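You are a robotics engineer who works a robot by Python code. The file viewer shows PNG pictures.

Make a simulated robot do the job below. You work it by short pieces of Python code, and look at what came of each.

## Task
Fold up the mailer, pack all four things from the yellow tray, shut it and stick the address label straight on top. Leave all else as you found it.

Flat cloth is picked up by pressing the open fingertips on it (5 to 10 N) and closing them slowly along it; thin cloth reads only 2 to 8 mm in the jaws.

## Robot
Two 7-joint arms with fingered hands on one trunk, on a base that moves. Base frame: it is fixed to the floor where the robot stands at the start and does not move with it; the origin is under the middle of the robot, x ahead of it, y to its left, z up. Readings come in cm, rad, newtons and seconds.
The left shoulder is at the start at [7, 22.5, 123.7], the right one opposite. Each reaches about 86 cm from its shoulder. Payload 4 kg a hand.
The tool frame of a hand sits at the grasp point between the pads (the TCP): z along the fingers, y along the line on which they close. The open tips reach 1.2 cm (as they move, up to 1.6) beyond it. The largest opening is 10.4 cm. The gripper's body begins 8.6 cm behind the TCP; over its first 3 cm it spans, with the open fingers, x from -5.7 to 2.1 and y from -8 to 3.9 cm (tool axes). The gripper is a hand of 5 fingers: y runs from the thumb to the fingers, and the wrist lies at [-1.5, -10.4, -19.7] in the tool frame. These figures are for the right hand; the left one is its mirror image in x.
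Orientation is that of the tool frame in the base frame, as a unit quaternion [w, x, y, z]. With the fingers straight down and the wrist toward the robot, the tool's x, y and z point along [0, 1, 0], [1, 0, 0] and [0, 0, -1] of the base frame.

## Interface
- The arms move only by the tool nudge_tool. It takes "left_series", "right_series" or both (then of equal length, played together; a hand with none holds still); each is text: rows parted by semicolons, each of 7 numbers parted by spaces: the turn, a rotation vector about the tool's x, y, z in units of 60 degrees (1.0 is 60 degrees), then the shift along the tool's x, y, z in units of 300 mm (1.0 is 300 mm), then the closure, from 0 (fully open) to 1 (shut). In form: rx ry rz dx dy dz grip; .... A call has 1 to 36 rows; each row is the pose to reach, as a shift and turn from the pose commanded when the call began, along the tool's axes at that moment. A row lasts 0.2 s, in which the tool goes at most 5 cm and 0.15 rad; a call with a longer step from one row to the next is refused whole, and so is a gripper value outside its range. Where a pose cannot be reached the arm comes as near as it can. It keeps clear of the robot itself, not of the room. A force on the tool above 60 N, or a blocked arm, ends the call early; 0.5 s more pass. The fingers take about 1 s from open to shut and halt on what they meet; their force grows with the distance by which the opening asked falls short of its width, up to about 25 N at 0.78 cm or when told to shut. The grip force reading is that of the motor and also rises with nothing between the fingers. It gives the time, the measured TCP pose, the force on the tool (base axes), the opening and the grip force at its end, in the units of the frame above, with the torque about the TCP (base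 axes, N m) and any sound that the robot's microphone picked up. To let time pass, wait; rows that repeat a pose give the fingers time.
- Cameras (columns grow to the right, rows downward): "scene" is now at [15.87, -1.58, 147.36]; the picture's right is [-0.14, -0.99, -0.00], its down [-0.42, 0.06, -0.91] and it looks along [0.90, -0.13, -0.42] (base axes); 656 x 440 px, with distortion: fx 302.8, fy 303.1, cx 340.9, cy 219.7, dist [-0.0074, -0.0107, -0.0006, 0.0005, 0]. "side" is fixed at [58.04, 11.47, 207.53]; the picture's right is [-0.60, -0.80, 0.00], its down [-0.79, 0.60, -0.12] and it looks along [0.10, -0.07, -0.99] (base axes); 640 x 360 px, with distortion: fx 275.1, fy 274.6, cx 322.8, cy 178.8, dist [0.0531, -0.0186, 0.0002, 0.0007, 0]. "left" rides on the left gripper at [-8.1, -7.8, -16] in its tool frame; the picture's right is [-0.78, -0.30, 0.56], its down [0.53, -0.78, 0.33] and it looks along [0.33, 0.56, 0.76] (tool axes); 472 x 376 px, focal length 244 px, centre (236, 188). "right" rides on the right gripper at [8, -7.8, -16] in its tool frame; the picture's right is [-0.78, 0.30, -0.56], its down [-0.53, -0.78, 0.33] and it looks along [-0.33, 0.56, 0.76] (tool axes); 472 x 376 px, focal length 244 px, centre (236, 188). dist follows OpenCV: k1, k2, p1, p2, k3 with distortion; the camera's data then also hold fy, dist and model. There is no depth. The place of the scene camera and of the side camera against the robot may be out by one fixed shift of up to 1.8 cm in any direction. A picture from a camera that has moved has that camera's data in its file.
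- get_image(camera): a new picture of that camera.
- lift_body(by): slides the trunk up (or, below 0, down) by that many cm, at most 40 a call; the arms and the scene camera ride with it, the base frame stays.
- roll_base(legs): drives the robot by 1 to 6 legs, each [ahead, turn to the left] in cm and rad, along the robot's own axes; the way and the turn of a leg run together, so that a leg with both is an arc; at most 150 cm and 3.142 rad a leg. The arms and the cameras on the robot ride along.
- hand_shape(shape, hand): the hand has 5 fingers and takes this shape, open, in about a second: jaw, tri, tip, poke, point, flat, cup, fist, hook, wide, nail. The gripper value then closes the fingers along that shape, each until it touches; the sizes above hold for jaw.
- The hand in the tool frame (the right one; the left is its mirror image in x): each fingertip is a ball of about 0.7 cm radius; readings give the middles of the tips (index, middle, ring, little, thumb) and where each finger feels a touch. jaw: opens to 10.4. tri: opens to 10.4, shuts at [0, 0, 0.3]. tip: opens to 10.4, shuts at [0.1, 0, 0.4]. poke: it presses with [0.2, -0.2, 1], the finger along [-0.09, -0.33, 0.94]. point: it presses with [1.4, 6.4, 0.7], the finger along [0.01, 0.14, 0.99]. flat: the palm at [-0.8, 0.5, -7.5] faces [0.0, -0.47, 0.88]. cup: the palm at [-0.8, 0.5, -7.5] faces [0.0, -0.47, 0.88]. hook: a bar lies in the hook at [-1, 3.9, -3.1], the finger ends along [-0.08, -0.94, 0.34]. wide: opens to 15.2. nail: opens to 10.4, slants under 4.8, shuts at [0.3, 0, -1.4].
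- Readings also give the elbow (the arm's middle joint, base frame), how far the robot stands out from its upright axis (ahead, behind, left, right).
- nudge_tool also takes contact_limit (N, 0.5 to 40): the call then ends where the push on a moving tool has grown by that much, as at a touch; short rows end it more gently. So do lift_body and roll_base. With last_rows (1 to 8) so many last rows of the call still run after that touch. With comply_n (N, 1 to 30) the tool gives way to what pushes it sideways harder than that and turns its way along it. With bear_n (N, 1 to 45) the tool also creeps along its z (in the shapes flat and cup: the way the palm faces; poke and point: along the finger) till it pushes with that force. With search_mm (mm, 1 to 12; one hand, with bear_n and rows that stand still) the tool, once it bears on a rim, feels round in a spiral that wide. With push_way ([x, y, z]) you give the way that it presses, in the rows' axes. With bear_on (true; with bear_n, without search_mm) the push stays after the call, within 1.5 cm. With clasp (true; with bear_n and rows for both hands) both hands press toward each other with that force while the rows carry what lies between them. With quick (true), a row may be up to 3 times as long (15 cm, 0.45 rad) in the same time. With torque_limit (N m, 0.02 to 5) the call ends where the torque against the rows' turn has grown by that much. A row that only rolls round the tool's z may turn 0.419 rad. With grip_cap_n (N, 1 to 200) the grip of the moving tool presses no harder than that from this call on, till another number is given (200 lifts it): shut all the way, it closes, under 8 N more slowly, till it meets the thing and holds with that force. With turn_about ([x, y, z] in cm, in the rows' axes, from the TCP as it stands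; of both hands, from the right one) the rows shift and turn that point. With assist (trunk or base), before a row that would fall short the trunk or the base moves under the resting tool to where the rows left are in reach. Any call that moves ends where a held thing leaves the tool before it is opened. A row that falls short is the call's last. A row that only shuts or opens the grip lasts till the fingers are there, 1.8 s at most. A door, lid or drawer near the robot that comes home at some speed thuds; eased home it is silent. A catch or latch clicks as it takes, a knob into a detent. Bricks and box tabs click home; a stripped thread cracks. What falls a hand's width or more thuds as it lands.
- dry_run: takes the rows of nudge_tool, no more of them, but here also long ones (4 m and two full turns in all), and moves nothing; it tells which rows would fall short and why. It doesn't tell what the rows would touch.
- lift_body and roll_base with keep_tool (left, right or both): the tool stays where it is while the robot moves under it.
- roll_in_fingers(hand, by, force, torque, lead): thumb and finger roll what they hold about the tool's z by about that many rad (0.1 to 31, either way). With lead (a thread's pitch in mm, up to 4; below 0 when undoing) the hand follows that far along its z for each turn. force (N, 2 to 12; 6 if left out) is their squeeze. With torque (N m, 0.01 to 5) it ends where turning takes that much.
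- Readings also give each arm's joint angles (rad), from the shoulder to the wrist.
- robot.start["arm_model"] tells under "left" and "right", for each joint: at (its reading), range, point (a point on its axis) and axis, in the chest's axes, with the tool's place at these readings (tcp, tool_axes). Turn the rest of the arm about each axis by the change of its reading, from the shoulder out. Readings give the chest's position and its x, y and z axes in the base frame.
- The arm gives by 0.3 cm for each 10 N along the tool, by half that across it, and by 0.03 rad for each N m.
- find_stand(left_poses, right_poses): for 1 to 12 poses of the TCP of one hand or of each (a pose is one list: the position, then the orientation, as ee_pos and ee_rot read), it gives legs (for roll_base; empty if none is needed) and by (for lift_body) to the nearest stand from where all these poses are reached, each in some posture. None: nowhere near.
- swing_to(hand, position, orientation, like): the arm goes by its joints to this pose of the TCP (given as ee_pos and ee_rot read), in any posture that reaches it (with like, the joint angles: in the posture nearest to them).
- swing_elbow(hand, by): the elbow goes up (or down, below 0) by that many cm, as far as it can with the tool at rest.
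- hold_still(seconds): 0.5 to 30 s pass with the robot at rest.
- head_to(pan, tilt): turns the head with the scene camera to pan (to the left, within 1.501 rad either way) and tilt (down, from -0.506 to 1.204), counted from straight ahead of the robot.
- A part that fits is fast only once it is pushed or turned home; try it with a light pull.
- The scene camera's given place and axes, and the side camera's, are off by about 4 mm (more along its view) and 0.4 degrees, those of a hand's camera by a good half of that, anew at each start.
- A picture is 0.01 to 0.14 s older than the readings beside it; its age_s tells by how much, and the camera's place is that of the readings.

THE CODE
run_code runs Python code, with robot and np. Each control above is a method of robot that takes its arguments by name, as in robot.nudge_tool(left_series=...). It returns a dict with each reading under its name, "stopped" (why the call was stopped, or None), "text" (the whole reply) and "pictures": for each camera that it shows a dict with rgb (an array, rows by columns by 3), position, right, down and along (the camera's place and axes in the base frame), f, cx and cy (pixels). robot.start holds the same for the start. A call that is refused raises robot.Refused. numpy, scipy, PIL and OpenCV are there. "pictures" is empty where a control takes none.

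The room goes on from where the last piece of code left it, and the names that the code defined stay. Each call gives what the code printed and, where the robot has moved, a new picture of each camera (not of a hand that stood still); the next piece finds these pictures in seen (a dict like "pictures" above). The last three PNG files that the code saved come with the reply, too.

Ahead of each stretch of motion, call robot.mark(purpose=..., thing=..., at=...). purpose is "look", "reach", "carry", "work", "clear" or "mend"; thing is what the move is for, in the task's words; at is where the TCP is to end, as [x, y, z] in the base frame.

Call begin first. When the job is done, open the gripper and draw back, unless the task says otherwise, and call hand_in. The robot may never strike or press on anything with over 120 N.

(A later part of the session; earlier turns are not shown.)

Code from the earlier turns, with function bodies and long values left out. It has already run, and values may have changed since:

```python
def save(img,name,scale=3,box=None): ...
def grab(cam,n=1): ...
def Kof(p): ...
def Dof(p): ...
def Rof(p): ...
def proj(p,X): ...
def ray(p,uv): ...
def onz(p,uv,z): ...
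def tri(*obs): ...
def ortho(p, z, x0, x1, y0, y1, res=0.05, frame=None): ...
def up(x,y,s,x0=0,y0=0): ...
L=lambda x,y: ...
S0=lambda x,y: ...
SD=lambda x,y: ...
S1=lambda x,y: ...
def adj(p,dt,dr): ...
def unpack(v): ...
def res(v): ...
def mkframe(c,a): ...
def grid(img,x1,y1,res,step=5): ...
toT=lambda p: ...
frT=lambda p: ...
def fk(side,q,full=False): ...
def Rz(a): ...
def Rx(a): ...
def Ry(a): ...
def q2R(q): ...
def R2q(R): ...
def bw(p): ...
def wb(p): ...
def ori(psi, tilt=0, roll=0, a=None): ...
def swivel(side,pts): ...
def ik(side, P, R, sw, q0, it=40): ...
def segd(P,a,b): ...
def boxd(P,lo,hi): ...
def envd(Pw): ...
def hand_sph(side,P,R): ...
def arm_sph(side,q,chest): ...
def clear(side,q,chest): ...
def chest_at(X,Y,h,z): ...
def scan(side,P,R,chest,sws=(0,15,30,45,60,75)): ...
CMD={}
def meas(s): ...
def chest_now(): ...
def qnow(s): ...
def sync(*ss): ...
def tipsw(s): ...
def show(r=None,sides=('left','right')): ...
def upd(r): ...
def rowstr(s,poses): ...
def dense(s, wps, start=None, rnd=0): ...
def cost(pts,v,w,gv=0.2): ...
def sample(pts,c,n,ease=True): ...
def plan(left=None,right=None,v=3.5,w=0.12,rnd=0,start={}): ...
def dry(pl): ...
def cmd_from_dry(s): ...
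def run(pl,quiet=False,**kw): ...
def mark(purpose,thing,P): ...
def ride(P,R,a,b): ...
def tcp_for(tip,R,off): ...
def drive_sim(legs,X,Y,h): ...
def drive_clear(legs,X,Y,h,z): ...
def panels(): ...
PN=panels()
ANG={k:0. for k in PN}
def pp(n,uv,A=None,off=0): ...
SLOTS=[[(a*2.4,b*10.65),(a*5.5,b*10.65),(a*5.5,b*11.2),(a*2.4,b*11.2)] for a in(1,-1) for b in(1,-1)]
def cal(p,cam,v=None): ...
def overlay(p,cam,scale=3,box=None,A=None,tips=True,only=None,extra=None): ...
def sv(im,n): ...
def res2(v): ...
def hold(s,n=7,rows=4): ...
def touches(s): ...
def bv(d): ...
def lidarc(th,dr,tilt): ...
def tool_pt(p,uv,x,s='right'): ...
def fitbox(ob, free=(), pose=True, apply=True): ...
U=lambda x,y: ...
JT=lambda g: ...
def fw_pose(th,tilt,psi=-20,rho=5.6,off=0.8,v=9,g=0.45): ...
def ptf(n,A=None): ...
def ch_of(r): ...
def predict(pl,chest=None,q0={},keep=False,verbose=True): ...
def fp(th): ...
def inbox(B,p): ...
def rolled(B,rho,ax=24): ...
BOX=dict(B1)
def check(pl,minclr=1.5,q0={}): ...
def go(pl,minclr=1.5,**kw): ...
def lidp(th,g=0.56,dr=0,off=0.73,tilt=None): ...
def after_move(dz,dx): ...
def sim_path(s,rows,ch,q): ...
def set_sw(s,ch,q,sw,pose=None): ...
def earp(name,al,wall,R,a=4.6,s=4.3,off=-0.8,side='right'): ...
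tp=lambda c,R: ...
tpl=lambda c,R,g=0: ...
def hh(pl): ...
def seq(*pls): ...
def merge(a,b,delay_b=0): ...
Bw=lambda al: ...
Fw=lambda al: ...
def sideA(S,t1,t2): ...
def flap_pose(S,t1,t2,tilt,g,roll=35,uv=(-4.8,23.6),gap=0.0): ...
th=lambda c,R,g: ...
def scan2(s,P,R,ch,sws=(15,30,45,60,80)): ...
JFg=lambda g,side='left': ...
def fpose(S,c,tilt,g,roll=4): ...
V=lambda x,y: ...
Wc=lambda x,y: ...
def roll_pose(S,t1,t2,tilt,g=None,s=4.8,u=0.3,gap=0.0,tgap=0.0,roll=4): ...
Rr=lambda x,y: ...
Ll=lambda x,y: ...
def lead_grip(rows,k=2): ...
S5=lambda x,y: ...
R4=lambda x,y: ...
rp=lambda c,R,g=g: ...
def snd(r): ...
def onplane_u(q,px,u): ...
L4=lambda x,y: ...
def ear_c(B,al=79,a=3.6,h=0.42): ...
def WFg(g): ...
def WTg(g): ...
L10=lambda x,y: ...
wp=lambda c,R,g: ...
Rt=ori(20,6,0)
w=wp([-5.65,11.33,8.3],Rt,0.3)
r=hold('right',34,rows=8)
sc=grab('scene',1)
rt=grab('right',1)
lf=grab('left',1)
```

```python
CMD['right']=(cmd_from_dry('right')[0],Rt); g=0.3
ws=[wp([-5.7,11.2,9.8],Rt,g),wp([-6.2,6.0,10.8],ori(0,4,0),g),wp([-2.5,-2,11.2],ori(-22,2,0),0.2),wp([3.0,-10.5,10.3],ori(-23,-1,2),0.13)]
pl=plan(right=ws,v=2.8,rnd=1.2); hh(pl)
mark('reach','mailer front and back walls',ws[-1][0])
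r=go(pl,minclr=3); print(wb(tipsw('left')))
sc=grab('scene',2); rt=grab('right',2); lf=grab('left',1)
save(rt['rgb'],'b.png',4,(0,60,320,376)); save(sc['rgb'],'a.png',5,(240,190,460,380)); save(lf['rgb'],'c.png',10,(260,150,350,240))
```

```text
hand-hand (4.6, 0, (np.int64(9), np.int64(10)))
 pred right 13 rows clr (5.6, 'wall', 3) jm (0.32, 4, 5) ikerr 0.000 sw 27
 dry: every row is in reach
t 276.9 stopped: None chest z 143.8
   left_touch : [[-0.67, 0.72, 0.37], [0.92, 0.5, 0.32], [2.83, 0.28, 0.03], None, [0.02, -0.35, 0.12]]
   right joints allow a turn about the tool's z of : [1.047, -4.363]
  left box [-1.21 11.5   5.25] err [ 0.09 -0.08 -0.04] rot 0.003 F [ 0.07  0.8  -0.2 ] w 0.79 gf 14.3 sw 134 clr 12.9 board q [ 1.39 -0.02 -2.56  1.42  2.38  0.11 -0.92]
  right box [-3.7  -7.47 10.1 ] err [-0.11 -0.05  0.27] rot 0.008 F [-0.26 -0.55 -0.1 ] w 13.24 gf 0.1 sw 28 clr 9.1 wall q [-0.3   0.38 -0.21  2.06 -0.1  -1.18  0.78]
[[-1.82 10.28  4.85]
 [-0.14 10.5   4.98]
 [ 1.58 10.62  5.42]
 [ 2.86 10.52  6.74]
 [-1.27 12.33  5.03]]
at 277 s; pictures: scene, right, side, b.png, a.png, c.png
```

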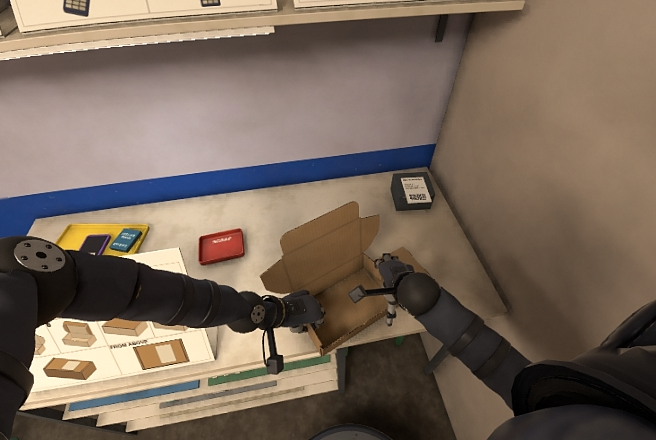

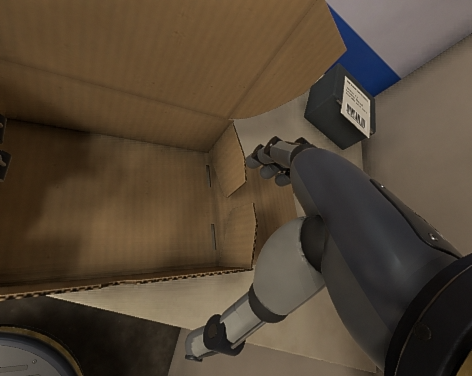

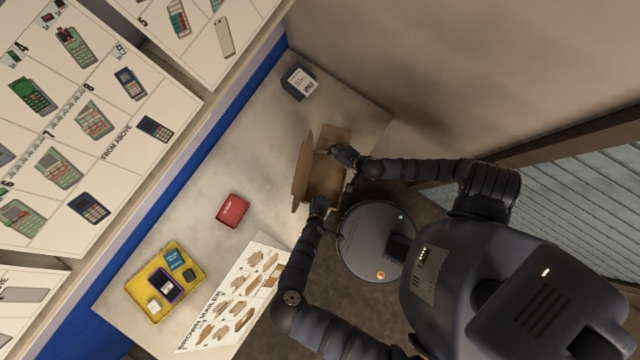

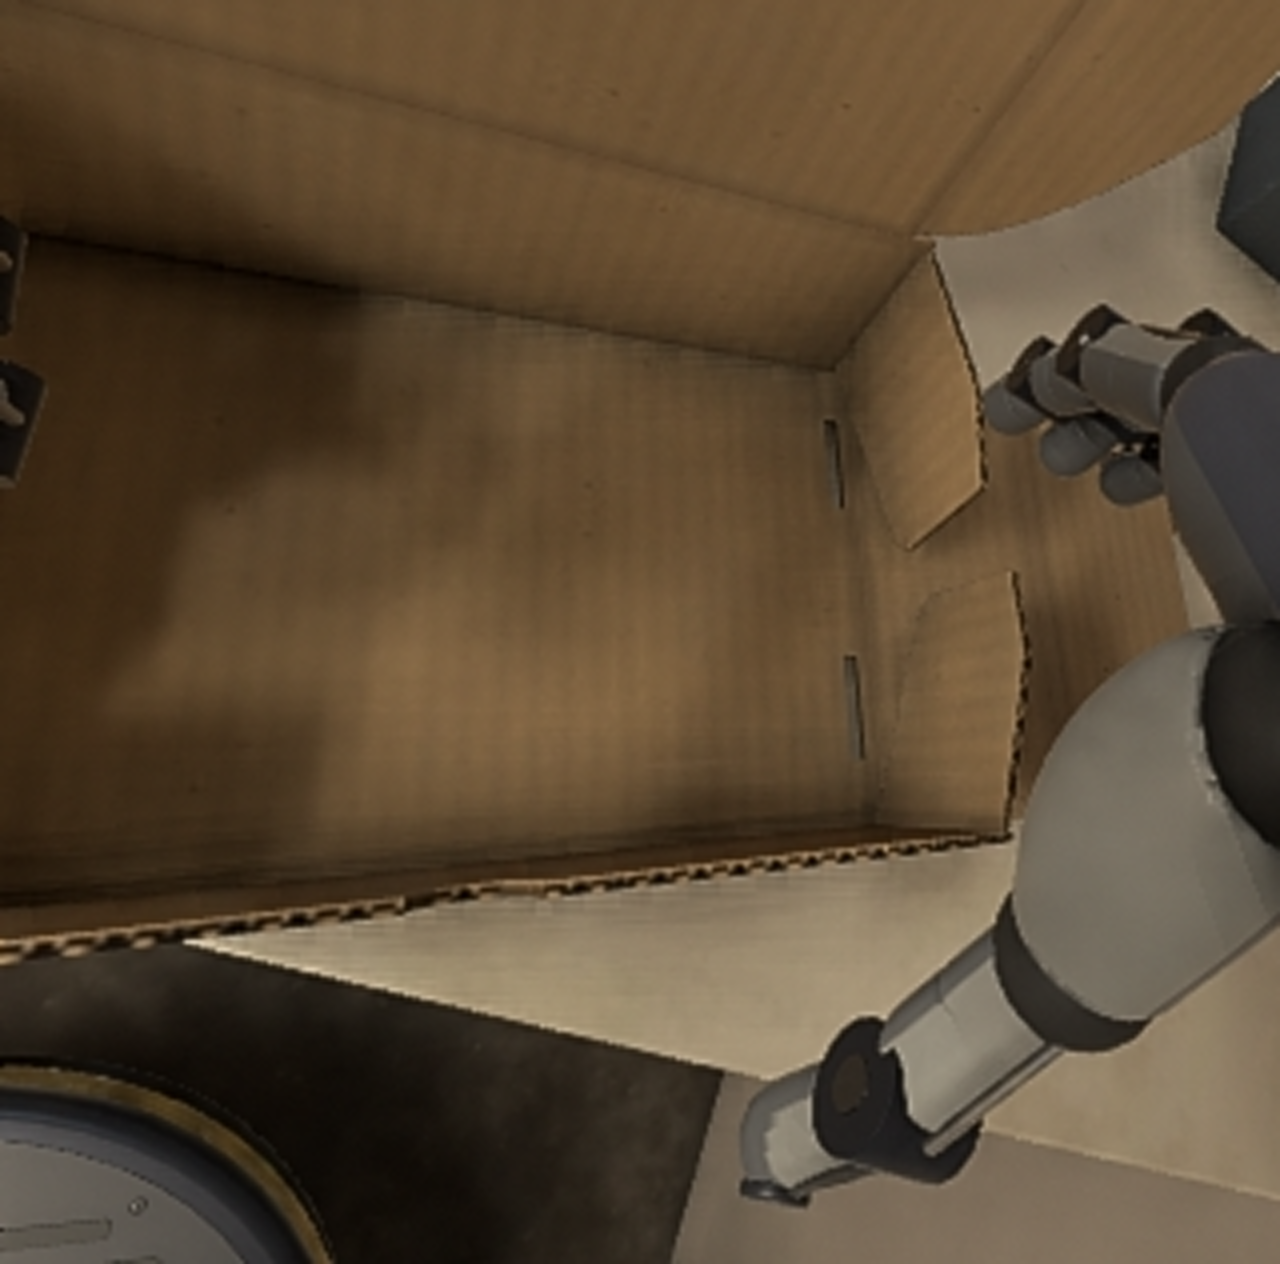

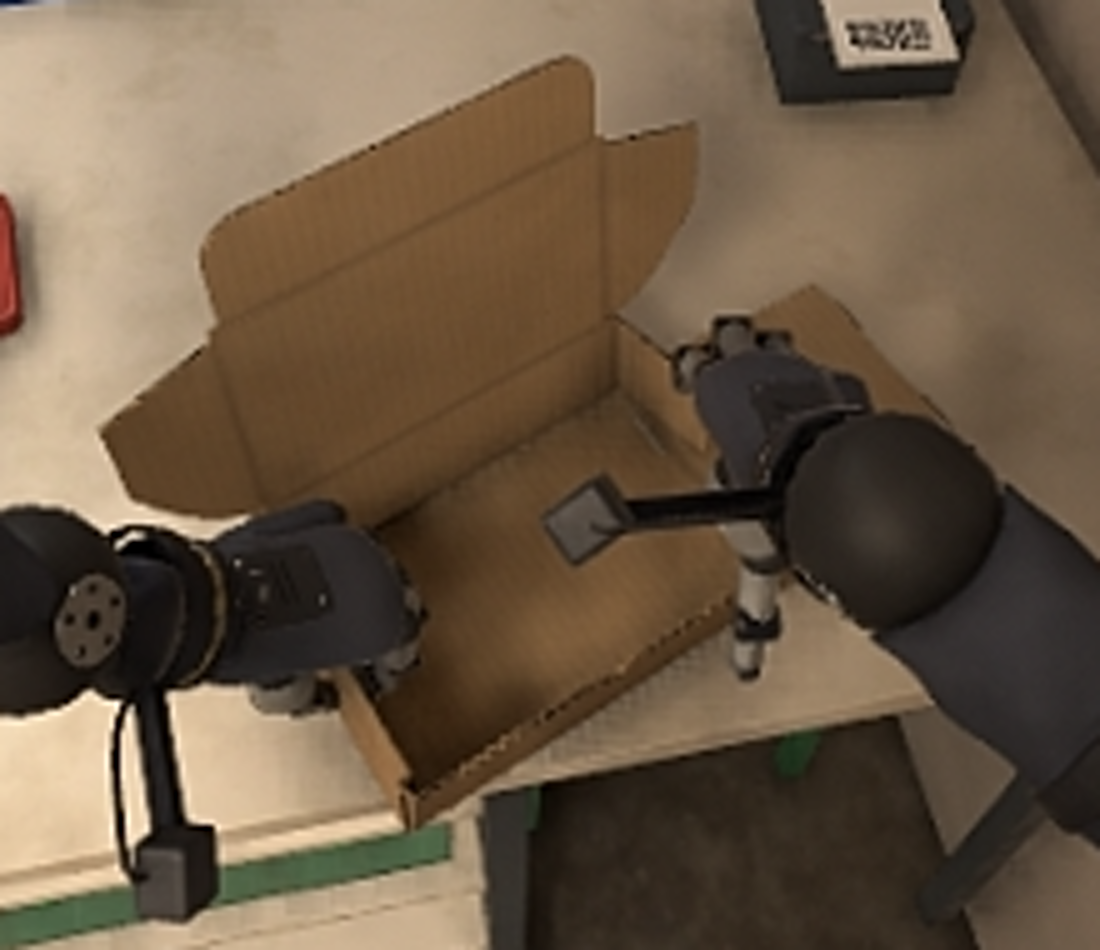

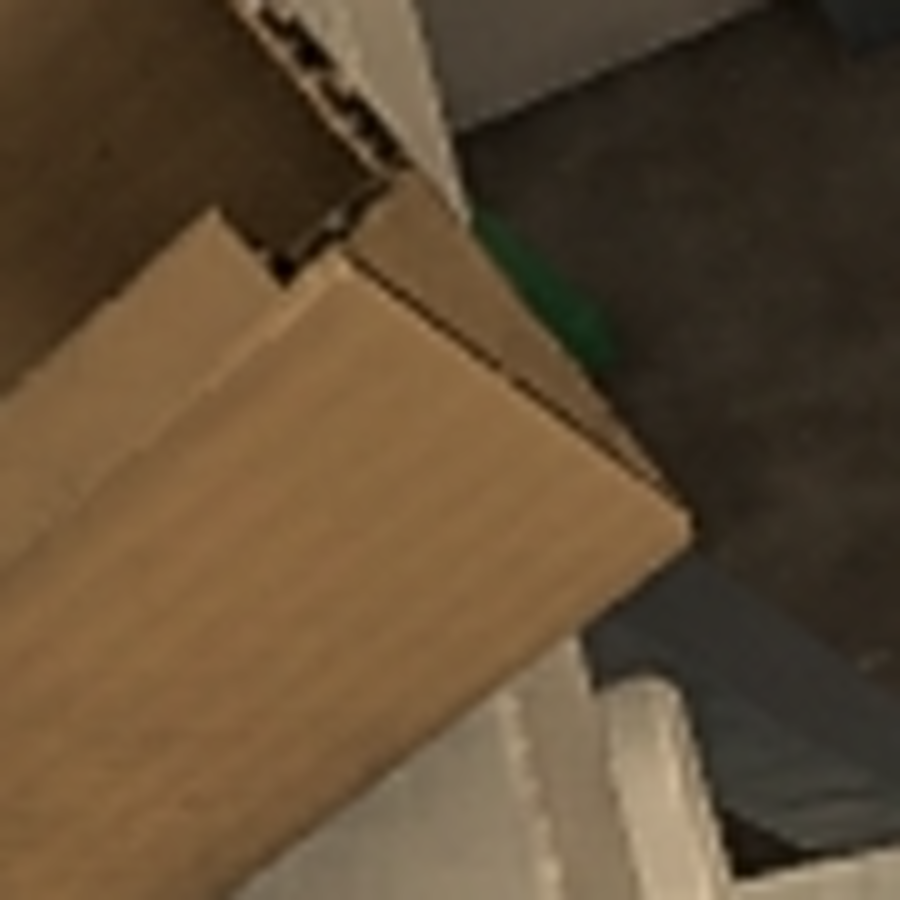

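```python
import inspect
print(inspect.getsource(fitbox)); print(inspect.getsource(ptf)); print(PN); print(SLOTS)
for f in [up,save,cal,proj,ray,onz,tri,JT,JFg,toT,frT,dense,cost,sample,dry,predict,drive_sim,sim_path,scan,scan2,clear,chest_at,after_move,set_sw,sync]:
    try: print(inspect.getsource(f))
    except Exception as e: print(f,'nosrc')
sc=grab('scene',6); rt=grab('right',6); lf=grab('left',6); sd=grab('side',6)
sv(overlay(sc,'scene',5,(240,190,460,380)),'a.png'); sv(overlay(rt,'right',2.5),'b.png'); sv(overlay(lf,'left',2.5),'c.png')
show()
```

```text
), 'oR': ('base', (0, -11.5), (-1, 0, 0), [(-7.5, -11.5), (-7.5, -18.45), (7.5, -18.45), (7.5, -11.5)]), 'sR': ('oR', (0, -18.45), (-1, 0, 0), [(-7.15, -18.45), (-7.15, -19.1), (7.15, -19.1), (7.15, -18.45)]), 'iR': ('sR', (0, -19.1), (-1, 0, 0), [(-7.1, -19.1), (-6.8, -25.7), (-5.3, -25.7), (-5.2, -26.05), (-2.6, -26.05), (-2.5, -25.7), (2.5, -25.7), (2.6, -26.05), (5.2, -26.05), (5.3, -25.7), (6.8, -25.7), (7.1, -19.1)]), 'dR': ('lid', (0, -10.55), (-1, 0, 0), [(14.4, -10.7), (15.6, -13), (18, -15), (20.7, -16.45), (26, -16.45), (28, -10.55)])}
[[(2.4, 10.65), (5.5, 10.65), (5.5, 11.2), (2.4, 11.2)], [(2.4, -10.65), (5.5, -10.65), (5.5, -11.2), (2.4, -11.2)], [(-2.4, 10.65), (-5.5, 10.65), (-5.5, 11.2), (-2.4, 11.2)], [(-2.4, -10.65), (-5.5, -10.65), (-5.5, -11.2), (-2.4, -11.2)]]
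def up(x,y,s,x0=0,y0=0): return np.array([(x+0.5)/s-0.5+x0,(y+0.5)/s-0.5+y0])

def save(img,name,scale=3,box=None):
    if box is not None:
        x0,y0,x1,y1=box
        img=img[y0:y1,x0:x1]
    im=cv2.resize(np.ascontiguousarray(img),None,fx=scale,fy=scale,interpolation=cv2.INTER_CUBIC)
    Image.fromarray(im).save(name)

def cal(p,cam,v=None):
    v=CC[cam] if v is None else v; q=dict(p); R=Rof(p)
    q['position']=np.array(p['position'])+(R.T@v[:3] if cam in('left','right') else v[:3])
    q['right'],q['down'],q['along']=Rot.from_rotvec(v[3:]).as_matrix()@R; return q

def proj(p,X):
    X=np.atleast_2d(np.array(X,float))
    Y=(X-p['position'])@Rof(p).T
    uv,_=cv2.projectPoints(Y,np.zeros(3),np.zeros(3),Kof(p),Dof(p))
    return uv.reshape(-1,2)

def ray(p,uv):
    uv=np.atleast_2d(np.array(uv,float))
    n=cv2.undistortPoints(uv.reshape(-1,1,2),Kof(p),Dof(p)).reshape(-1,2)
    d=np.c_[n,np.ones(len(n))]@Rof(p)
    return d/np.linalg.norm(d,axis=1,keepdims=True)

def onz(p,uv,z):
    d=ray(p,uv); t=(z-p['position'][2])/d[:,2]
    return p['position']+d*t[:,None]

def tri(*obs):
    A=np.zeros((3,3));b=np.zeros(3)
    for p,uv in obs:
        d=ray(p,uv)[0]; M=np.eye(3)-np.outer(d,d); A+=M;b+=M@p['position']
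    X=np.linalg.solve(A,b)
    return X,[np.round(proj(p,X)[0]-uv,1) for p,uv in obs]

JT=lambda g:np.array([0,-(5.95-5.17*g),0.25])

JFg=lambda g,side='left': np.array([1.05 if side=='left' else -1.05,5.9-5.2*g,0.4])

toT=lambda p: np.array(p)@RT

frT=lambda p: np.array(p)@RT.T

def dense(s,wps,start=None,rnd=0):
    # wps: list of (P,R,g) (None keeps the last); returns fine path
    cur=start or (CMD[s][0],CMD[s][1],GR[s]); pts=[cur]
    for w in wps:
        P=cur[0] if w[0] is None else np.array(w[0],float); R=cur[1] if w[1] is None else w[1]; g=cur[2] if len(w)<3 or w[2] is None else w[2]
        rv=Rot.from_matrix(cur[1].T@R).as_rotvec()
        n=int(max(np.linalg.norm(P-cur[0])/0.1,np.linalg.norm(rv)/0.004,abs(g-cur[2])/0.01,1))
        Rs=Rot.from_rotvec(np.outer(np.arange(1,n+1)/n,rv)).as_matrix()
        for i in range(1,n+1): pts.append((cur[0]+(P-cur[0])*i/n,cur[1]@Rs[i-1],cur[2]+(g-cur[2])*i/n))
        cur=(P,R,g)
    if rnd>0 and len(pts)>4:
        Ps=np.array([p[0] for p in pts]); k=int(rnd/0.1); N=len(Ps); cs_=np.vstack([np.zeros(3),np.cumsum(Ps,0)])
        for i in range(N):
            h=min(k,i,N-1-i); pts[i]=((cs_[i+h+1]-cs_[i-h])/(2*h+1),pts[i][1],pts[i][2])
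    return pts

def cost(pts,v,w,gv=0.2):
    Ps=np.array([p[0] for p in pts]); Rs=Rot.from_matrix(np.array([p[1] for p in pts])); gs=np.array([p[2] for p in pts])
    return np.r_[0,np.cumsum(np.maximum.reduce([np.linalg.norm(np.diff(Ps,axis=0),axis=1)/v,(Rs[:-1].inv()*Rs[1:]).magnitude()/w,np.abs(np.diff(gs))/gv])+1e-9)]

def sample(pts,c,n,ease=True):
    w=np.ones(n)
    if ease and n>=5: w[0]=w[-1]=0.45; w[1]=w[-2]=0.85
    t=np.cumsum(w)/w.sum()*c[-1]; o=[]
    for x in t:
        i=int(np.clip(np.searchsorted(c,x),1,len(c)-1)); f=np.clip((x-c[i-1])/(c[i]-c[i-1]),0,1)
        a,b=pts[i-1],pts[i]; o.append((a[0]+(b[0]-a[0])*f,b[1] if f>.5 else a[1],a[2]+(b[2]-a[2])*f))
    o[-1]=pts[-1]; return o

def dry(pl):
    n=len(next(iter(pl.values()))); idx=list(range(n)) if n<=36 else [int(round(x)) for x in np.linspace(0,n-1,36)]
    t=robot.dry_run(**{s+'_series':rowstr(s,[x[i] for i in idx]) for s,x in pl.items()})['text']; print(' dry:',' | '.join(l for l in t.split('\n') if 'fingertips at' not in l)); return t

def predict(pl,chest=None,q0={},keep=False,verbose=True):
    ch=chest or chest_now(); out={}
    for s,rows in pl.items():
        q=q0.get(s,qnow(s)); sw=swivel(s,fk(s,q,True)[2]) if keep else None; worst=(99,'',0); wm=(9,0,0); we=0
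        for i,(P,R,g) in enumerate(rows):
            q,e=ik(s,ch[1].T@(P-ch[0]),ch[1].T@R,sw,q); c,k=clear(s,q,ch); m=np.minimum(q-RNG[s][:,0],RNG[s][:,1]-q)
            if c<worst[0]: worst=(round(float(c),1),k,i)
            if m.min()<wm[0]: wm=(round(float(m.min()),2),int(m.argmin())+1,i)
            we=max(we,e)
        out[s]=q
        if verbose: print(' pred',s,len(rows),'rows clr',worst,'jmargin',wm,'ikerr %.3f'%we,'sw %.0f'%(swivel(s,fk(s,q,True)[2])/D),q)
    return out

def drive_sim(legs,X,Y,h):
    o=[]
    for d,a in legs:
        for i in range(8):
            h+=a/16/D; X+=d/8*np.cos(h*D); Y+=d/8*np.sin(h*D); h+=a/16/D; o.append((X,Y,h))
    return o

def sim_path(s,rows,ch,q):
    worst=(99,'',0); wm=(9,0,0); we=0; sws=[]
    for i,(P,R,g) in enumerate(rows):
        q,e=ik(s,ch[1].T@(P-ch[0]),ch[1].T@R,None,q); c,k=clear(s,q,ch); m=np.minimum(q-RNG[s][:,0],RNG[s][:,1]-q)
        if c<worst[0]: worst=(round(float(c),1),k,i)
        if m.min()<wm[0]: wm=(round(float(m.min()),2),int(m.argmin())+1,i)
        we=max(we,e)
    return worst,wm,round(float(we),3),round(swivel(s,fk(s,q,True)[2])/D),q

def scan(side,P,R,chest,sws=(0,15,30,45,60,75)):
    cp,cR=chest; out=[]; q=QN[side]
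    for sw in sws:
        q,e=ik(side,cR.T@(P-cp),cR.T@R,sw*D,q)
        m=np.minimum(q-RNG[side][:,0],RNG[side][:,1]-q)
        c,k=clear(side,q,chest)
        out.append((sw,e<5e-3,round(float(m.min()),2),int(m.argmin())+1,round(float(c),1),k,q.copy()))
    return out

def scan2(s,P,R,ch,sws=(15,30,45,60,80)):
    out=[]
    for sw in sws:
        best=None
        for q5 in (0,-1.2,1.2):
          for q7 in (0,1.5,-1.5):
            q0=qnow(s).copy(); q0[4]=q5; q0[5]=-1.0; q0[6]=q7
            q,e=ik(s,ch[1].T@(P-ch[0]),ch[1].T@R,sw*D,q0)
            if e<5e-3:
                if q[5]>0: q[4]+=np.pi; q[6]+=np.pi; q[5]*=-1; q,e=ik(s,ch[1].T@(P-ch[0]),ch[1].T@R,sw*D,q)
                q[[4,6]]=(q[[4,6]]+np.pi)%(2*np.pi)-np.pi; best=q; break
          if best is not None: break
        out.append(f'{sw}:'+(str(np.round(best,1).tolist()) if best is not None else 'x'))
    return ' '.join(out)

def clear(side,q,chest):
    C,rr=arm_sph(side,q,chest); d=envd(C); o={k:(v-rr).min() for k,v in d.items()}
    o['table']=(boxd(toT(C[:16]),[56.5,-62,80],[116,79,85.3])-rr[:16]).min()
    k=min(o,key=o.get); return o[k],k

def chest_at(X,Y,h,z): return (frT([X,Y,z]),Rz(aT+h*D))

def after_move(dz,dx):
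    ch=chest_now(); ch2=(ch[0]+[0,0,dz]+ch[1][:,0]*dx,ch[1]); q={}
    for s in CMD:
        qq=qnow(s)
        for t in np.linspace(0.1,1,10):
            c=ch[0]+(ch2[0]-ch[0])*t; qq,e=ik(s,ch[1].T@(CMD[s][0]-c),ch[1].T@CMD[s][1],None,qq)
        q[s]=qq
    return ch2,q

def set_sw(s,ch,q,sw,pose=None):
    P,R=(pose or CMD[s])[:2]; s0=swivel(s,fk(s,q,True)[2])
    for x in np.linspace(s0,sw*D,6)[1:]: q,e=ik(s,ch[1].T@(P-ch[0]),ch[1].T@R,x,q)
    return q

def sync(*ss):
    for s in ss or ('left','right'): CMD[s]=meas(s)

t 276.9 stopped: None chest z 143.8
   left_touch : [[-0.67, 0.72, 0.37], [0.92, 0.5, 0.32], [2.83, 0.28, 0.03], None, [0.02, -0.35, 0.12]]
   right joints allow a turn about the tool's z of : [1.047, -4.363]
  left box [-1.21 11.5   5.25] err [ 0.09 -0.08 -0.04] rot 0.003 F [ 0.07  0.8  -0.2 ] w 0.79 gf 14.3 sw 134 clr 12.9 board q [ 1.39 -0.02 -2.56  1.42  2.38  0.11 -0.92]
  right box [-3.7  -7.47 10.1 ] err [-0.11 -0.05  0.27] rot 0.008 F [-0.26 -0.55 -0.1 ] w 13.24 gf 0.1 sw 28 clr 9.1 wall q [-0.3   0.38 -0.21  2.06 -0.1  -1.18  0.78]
at 277 s; pictures: a.png, b.png, c.png
```

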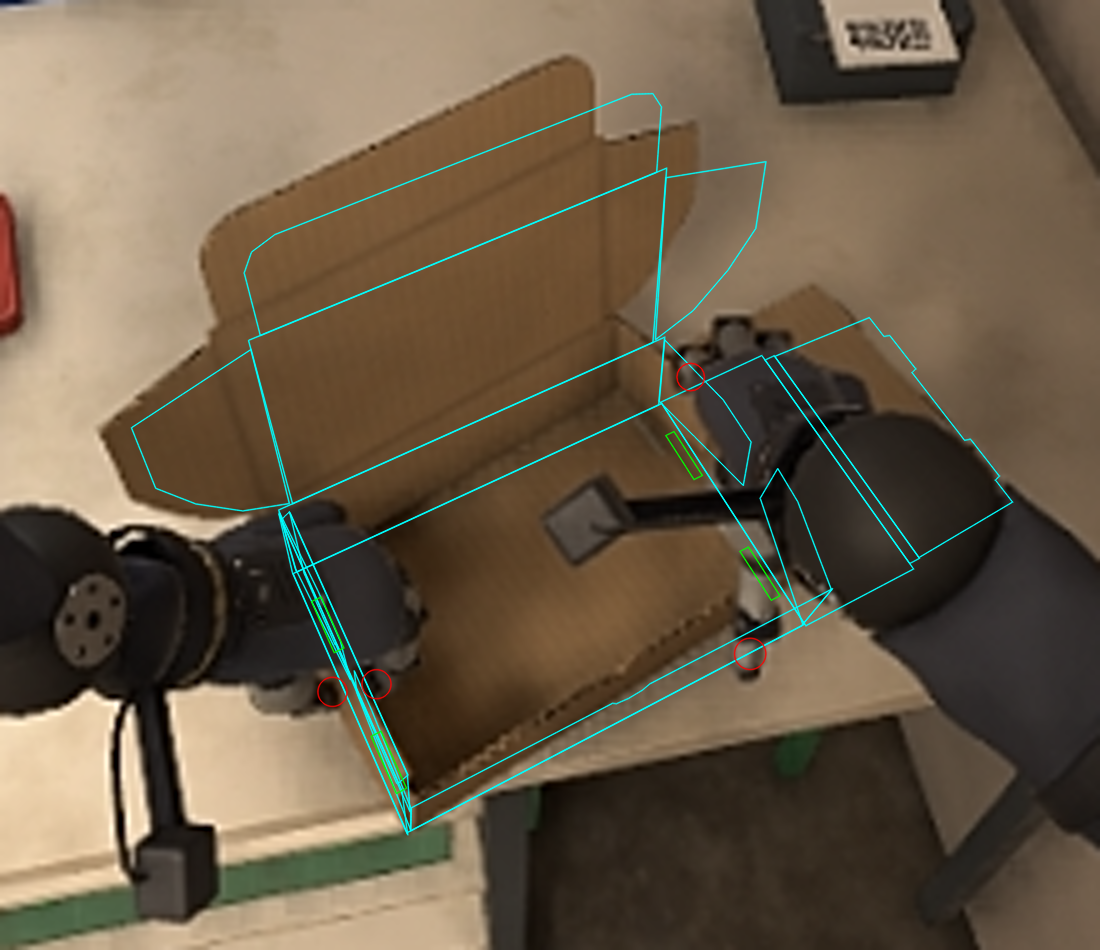

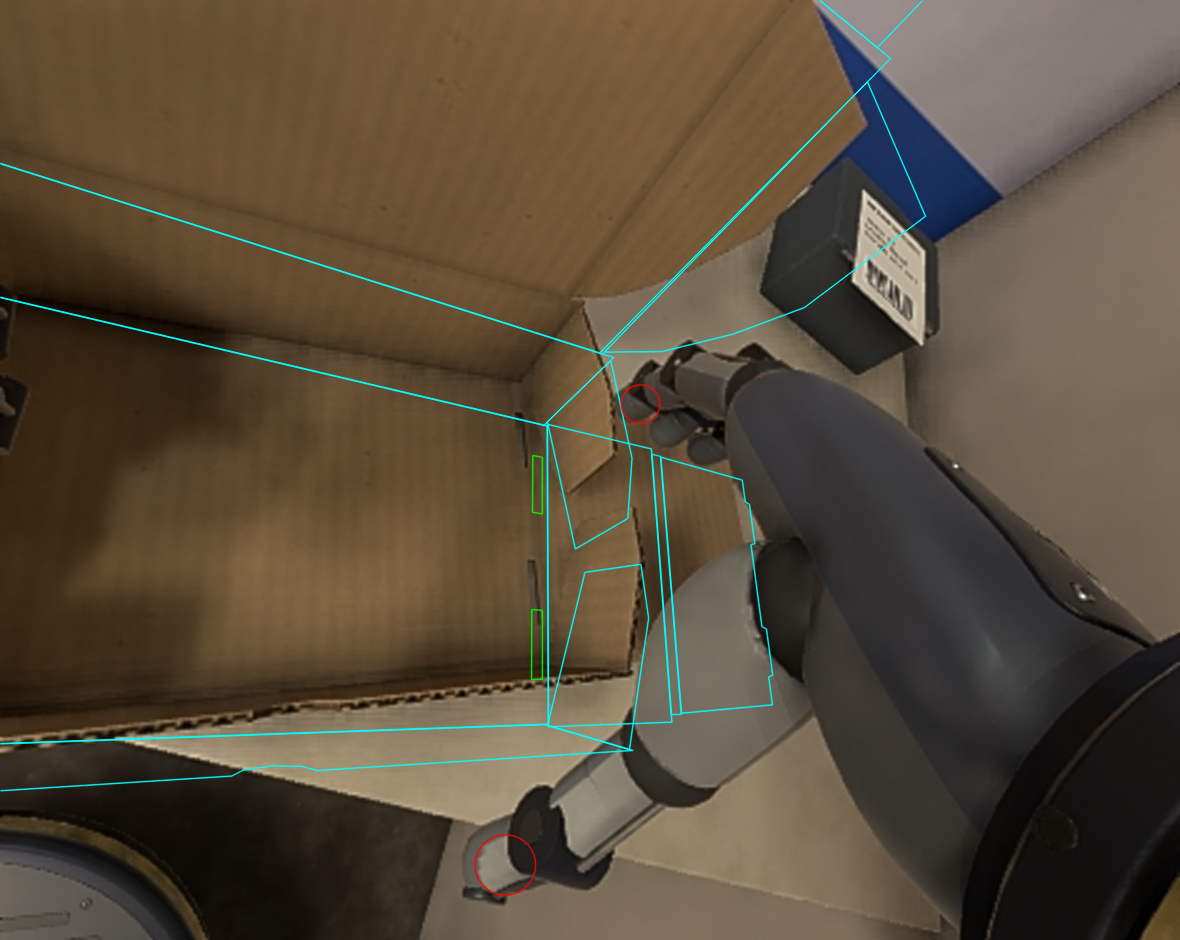

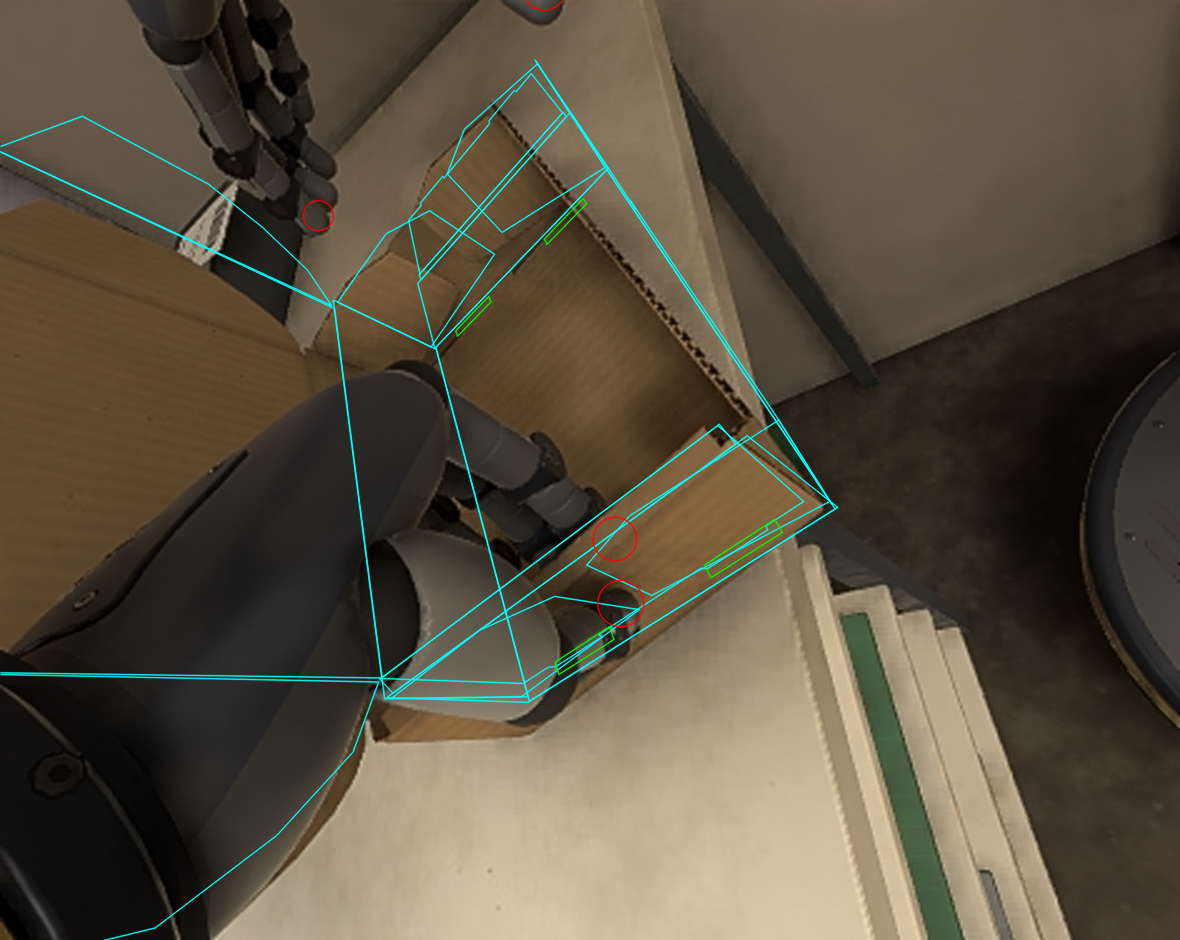

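```python
OLD=dict(BOX)
ob=[(rt,'right','base',(3.95,-10.9),R4(836,462)),(rt,'right','base',(-3.95,-10.9),R4(855,707)),(rt,'right','base',(7.35,-11.3),R4(832,370)),
(rt,'right','B',(14.25,-11.0),R4(924,237)),(rt,'right','F',(-14.2,1.15),R4(405,905)),(rt,'right','F',(-14.2,-1.15),R4(550,890)),(rt,'right','F',(-14.2,-11.3),R4(1008,836)),
(rt,'right','eBR',(12.4,-18.3),R4(986,486)),(rt,'right','eBR',(7.8,-18.3),R4(911,548)),
(sc,'scene','iR',(6.8,-25.7),S5(812,285)),(sc,'scene','dL',(26,16.45),S5(100,432)),(sc,'scene','dR',(26,-16.45),S5(697,123)),(sc,'scene','base',(-7.5,11.55),S5(411,828)),(sc,'scene','F',(-14.2,11.3),S5(418,795))]
fitbox(ob,free=('B','F','eBR','lid'))
sv(overlay(sc,'scene',5,(240,190,460,380)),'a.png'); sv(overlay(rt,'right',2.5),'b.png'); sv(overlay(lf,'left',2.5),'c.png')
show()
```

```text
centre [68.69  3.37] T [ 66.09 -18.99] ang T 21.80 shift [1.23 0.48] {'B': np.float64(84.0), 'F': np.float64(83.4), 'eBR': np.float64(77.5), 'lid': np.float64(-0.4)} res [[-0.8, -0.2], [-0.1, -0.2], [0.9, -0.1], [0.5, 0.3], [-0.9, 0.5], [-0.1, -0.2], [1.6, -0.6], [0.4, -0.5], [-0.4, 0.7], [0.4, -1.3], [-0.1, 0.1], [0.1, -0.3], [0.3, 0.1], [-0.2, 0.2]]
t 276.9 stopped: None chest z 143.8
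   left_touch : [[-0.67, 0.72, 0.37], [0.92, 0.5, 0.32], [2.83, 0.28, 0.03], None, [0.02, -0.35, 0.12]]
   right joints allow a turn about the tool's z of : [1.047, -4.363]
  left box [-1.29 11.21  5.25] err [ 0.08 -0.09 -0.04] rot 0.003 F [ 0.15  0.79 -0.2 ] w 0.79 gf 14.3 sw 134 clr 12.9 board q [ 1.39 -0.02 -2.56  1.42  2.38  0.11 -0.92]
  right box [-5.73 -7.4  10.1 ] err [-0.12 -0.04  0.27] rot 0.008 F [-0.31 -0.52 -0.1 ] w 13.24 gf 0.1 sw 28 clr 9.1 wall q [-0.3   0.38 -0.21  2.06 -0.1  -1.18  0.78]
at 277 s; pictures: a.png, b.png, c.png
```

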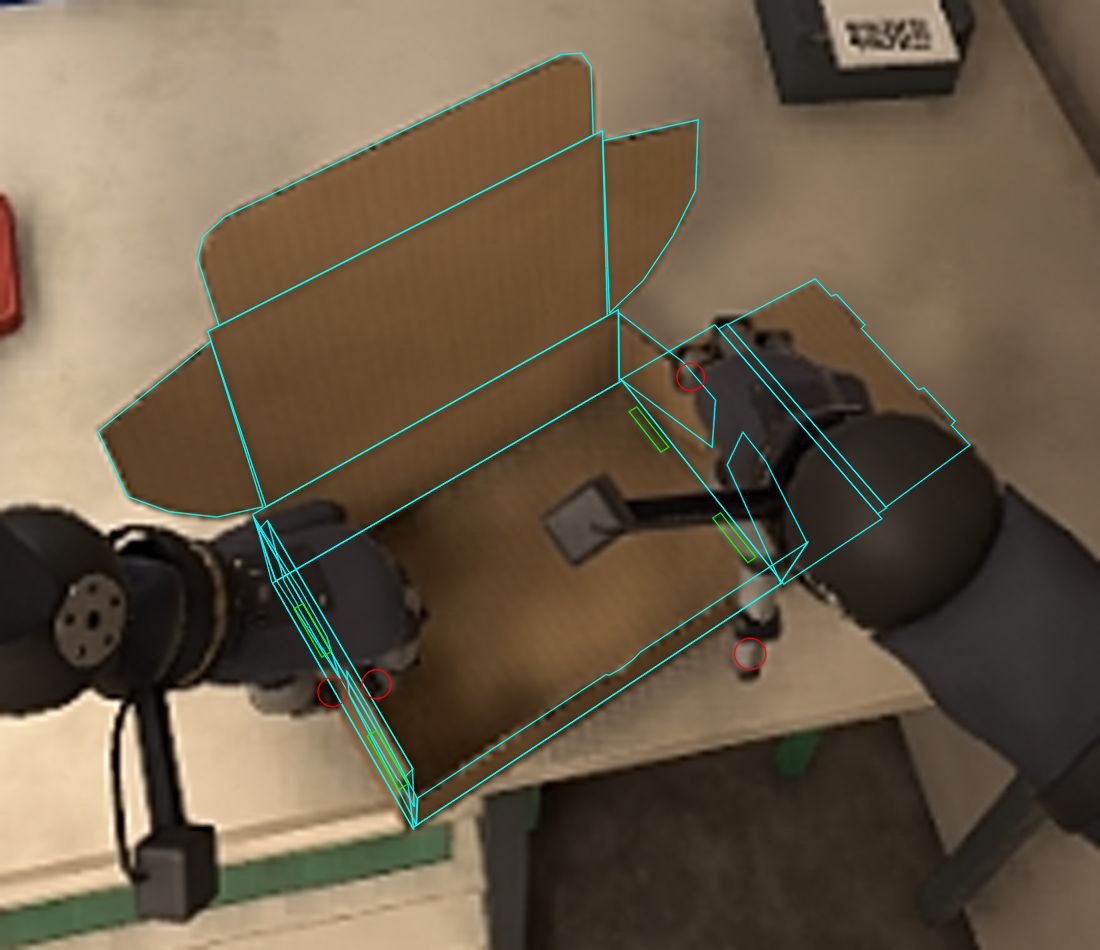

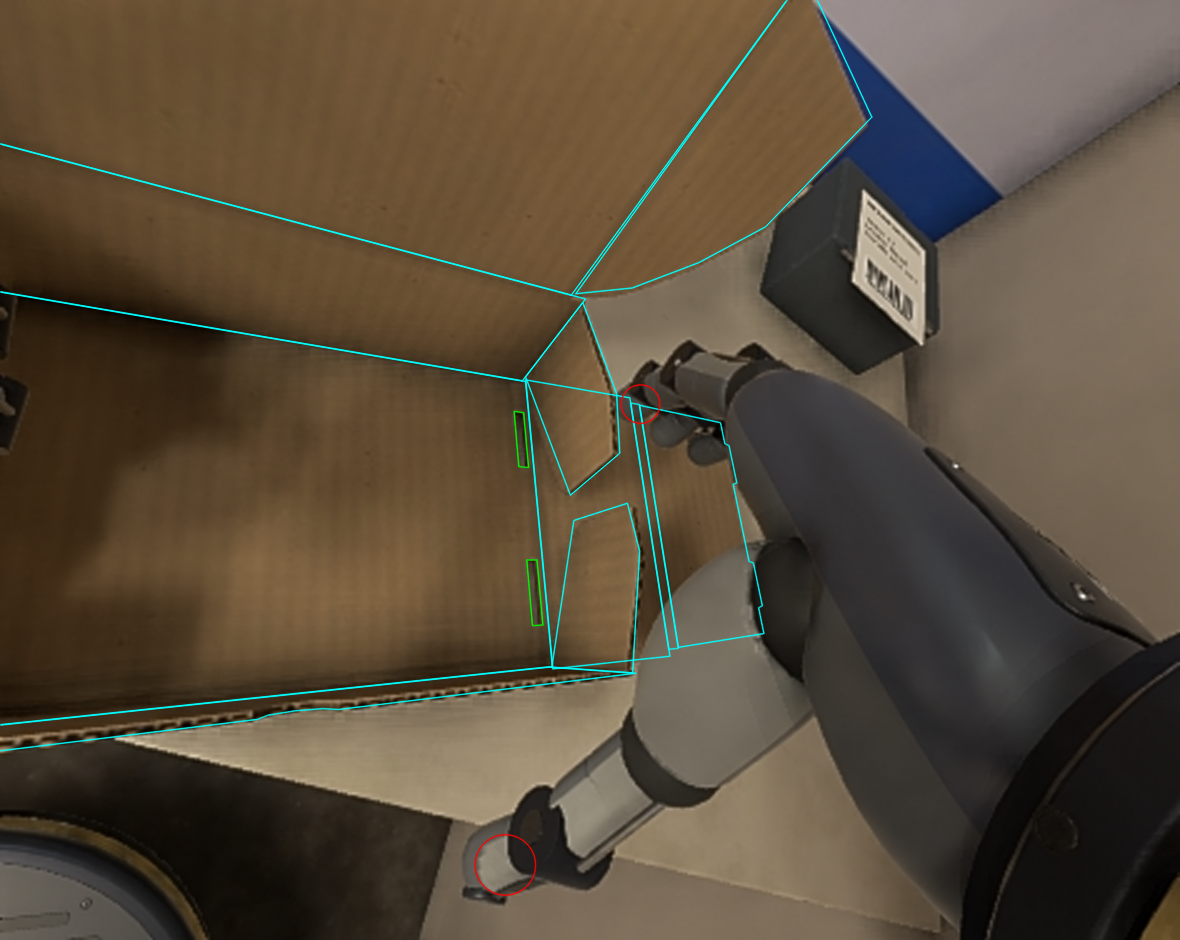

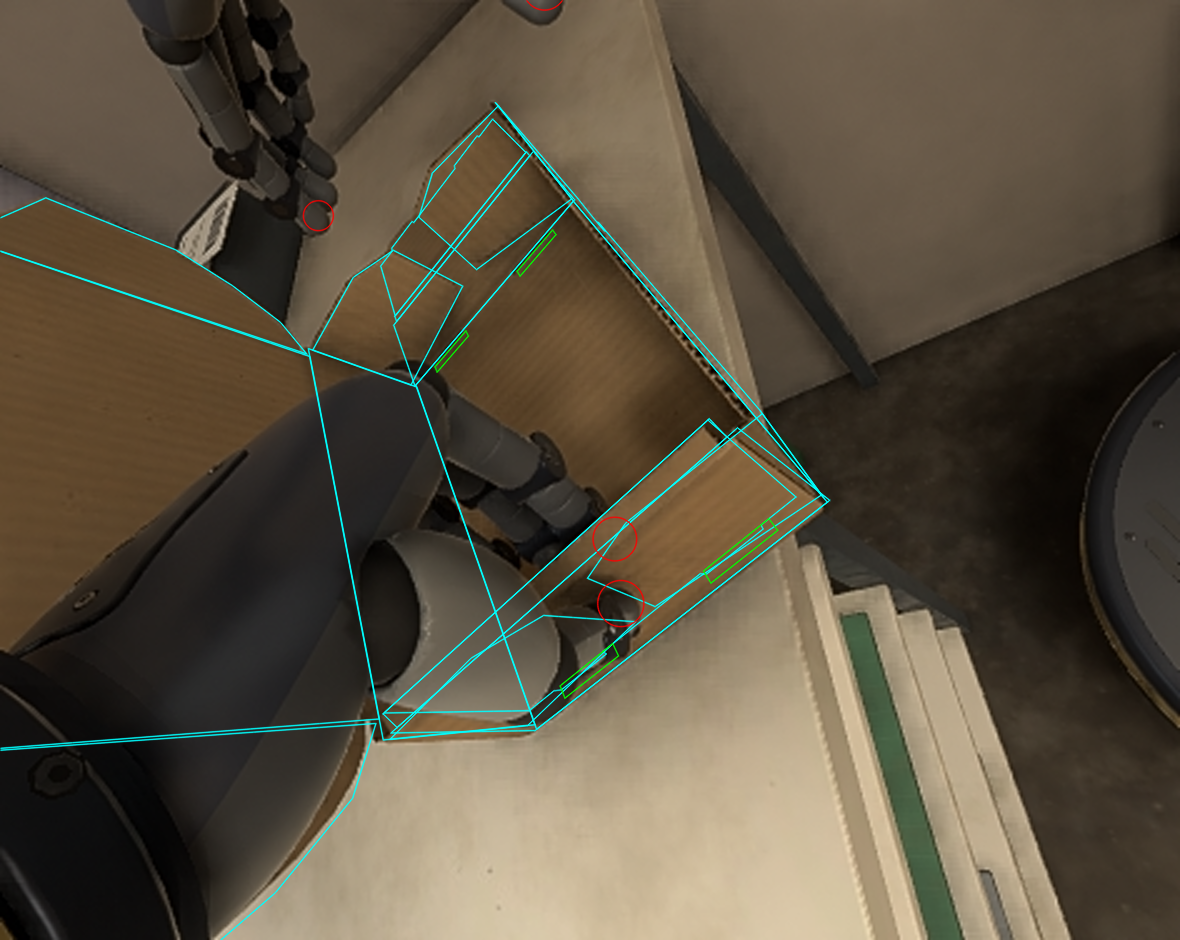

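```python
lf=grab('left',12)
save(lf['rgb'],'a.png',10,(250,140,350,230)); save(lf['rgb'],'b.png',10,(125,255,235,320))
sv(overlay(lf,'left',10,(250,140,350,230)),'c.png')
print(ANG)
```

```text
{'base': 0.0, 'F': np.float64(83.42101178215209), 'B': np.float64(83.98281724498311), 'lid': np.float64(-0.3660191858339847), 'tuck': 0.0, 'eFL': 92, 'eBL': 92, 'oL': 91, 'sL': 47, 'iL': 133, 'dL': 0.0, 'eFR': 77, 'eBR': np.float64(77.46537100823738), 'oR': 0.0, 'sR': 0.0, 'iR': 0.0, 'dR': 0.0, 'z': 0, 'pitch': 0, 'roll': 0}
at 277 s; pictures: a.png, b.png, c.png
```

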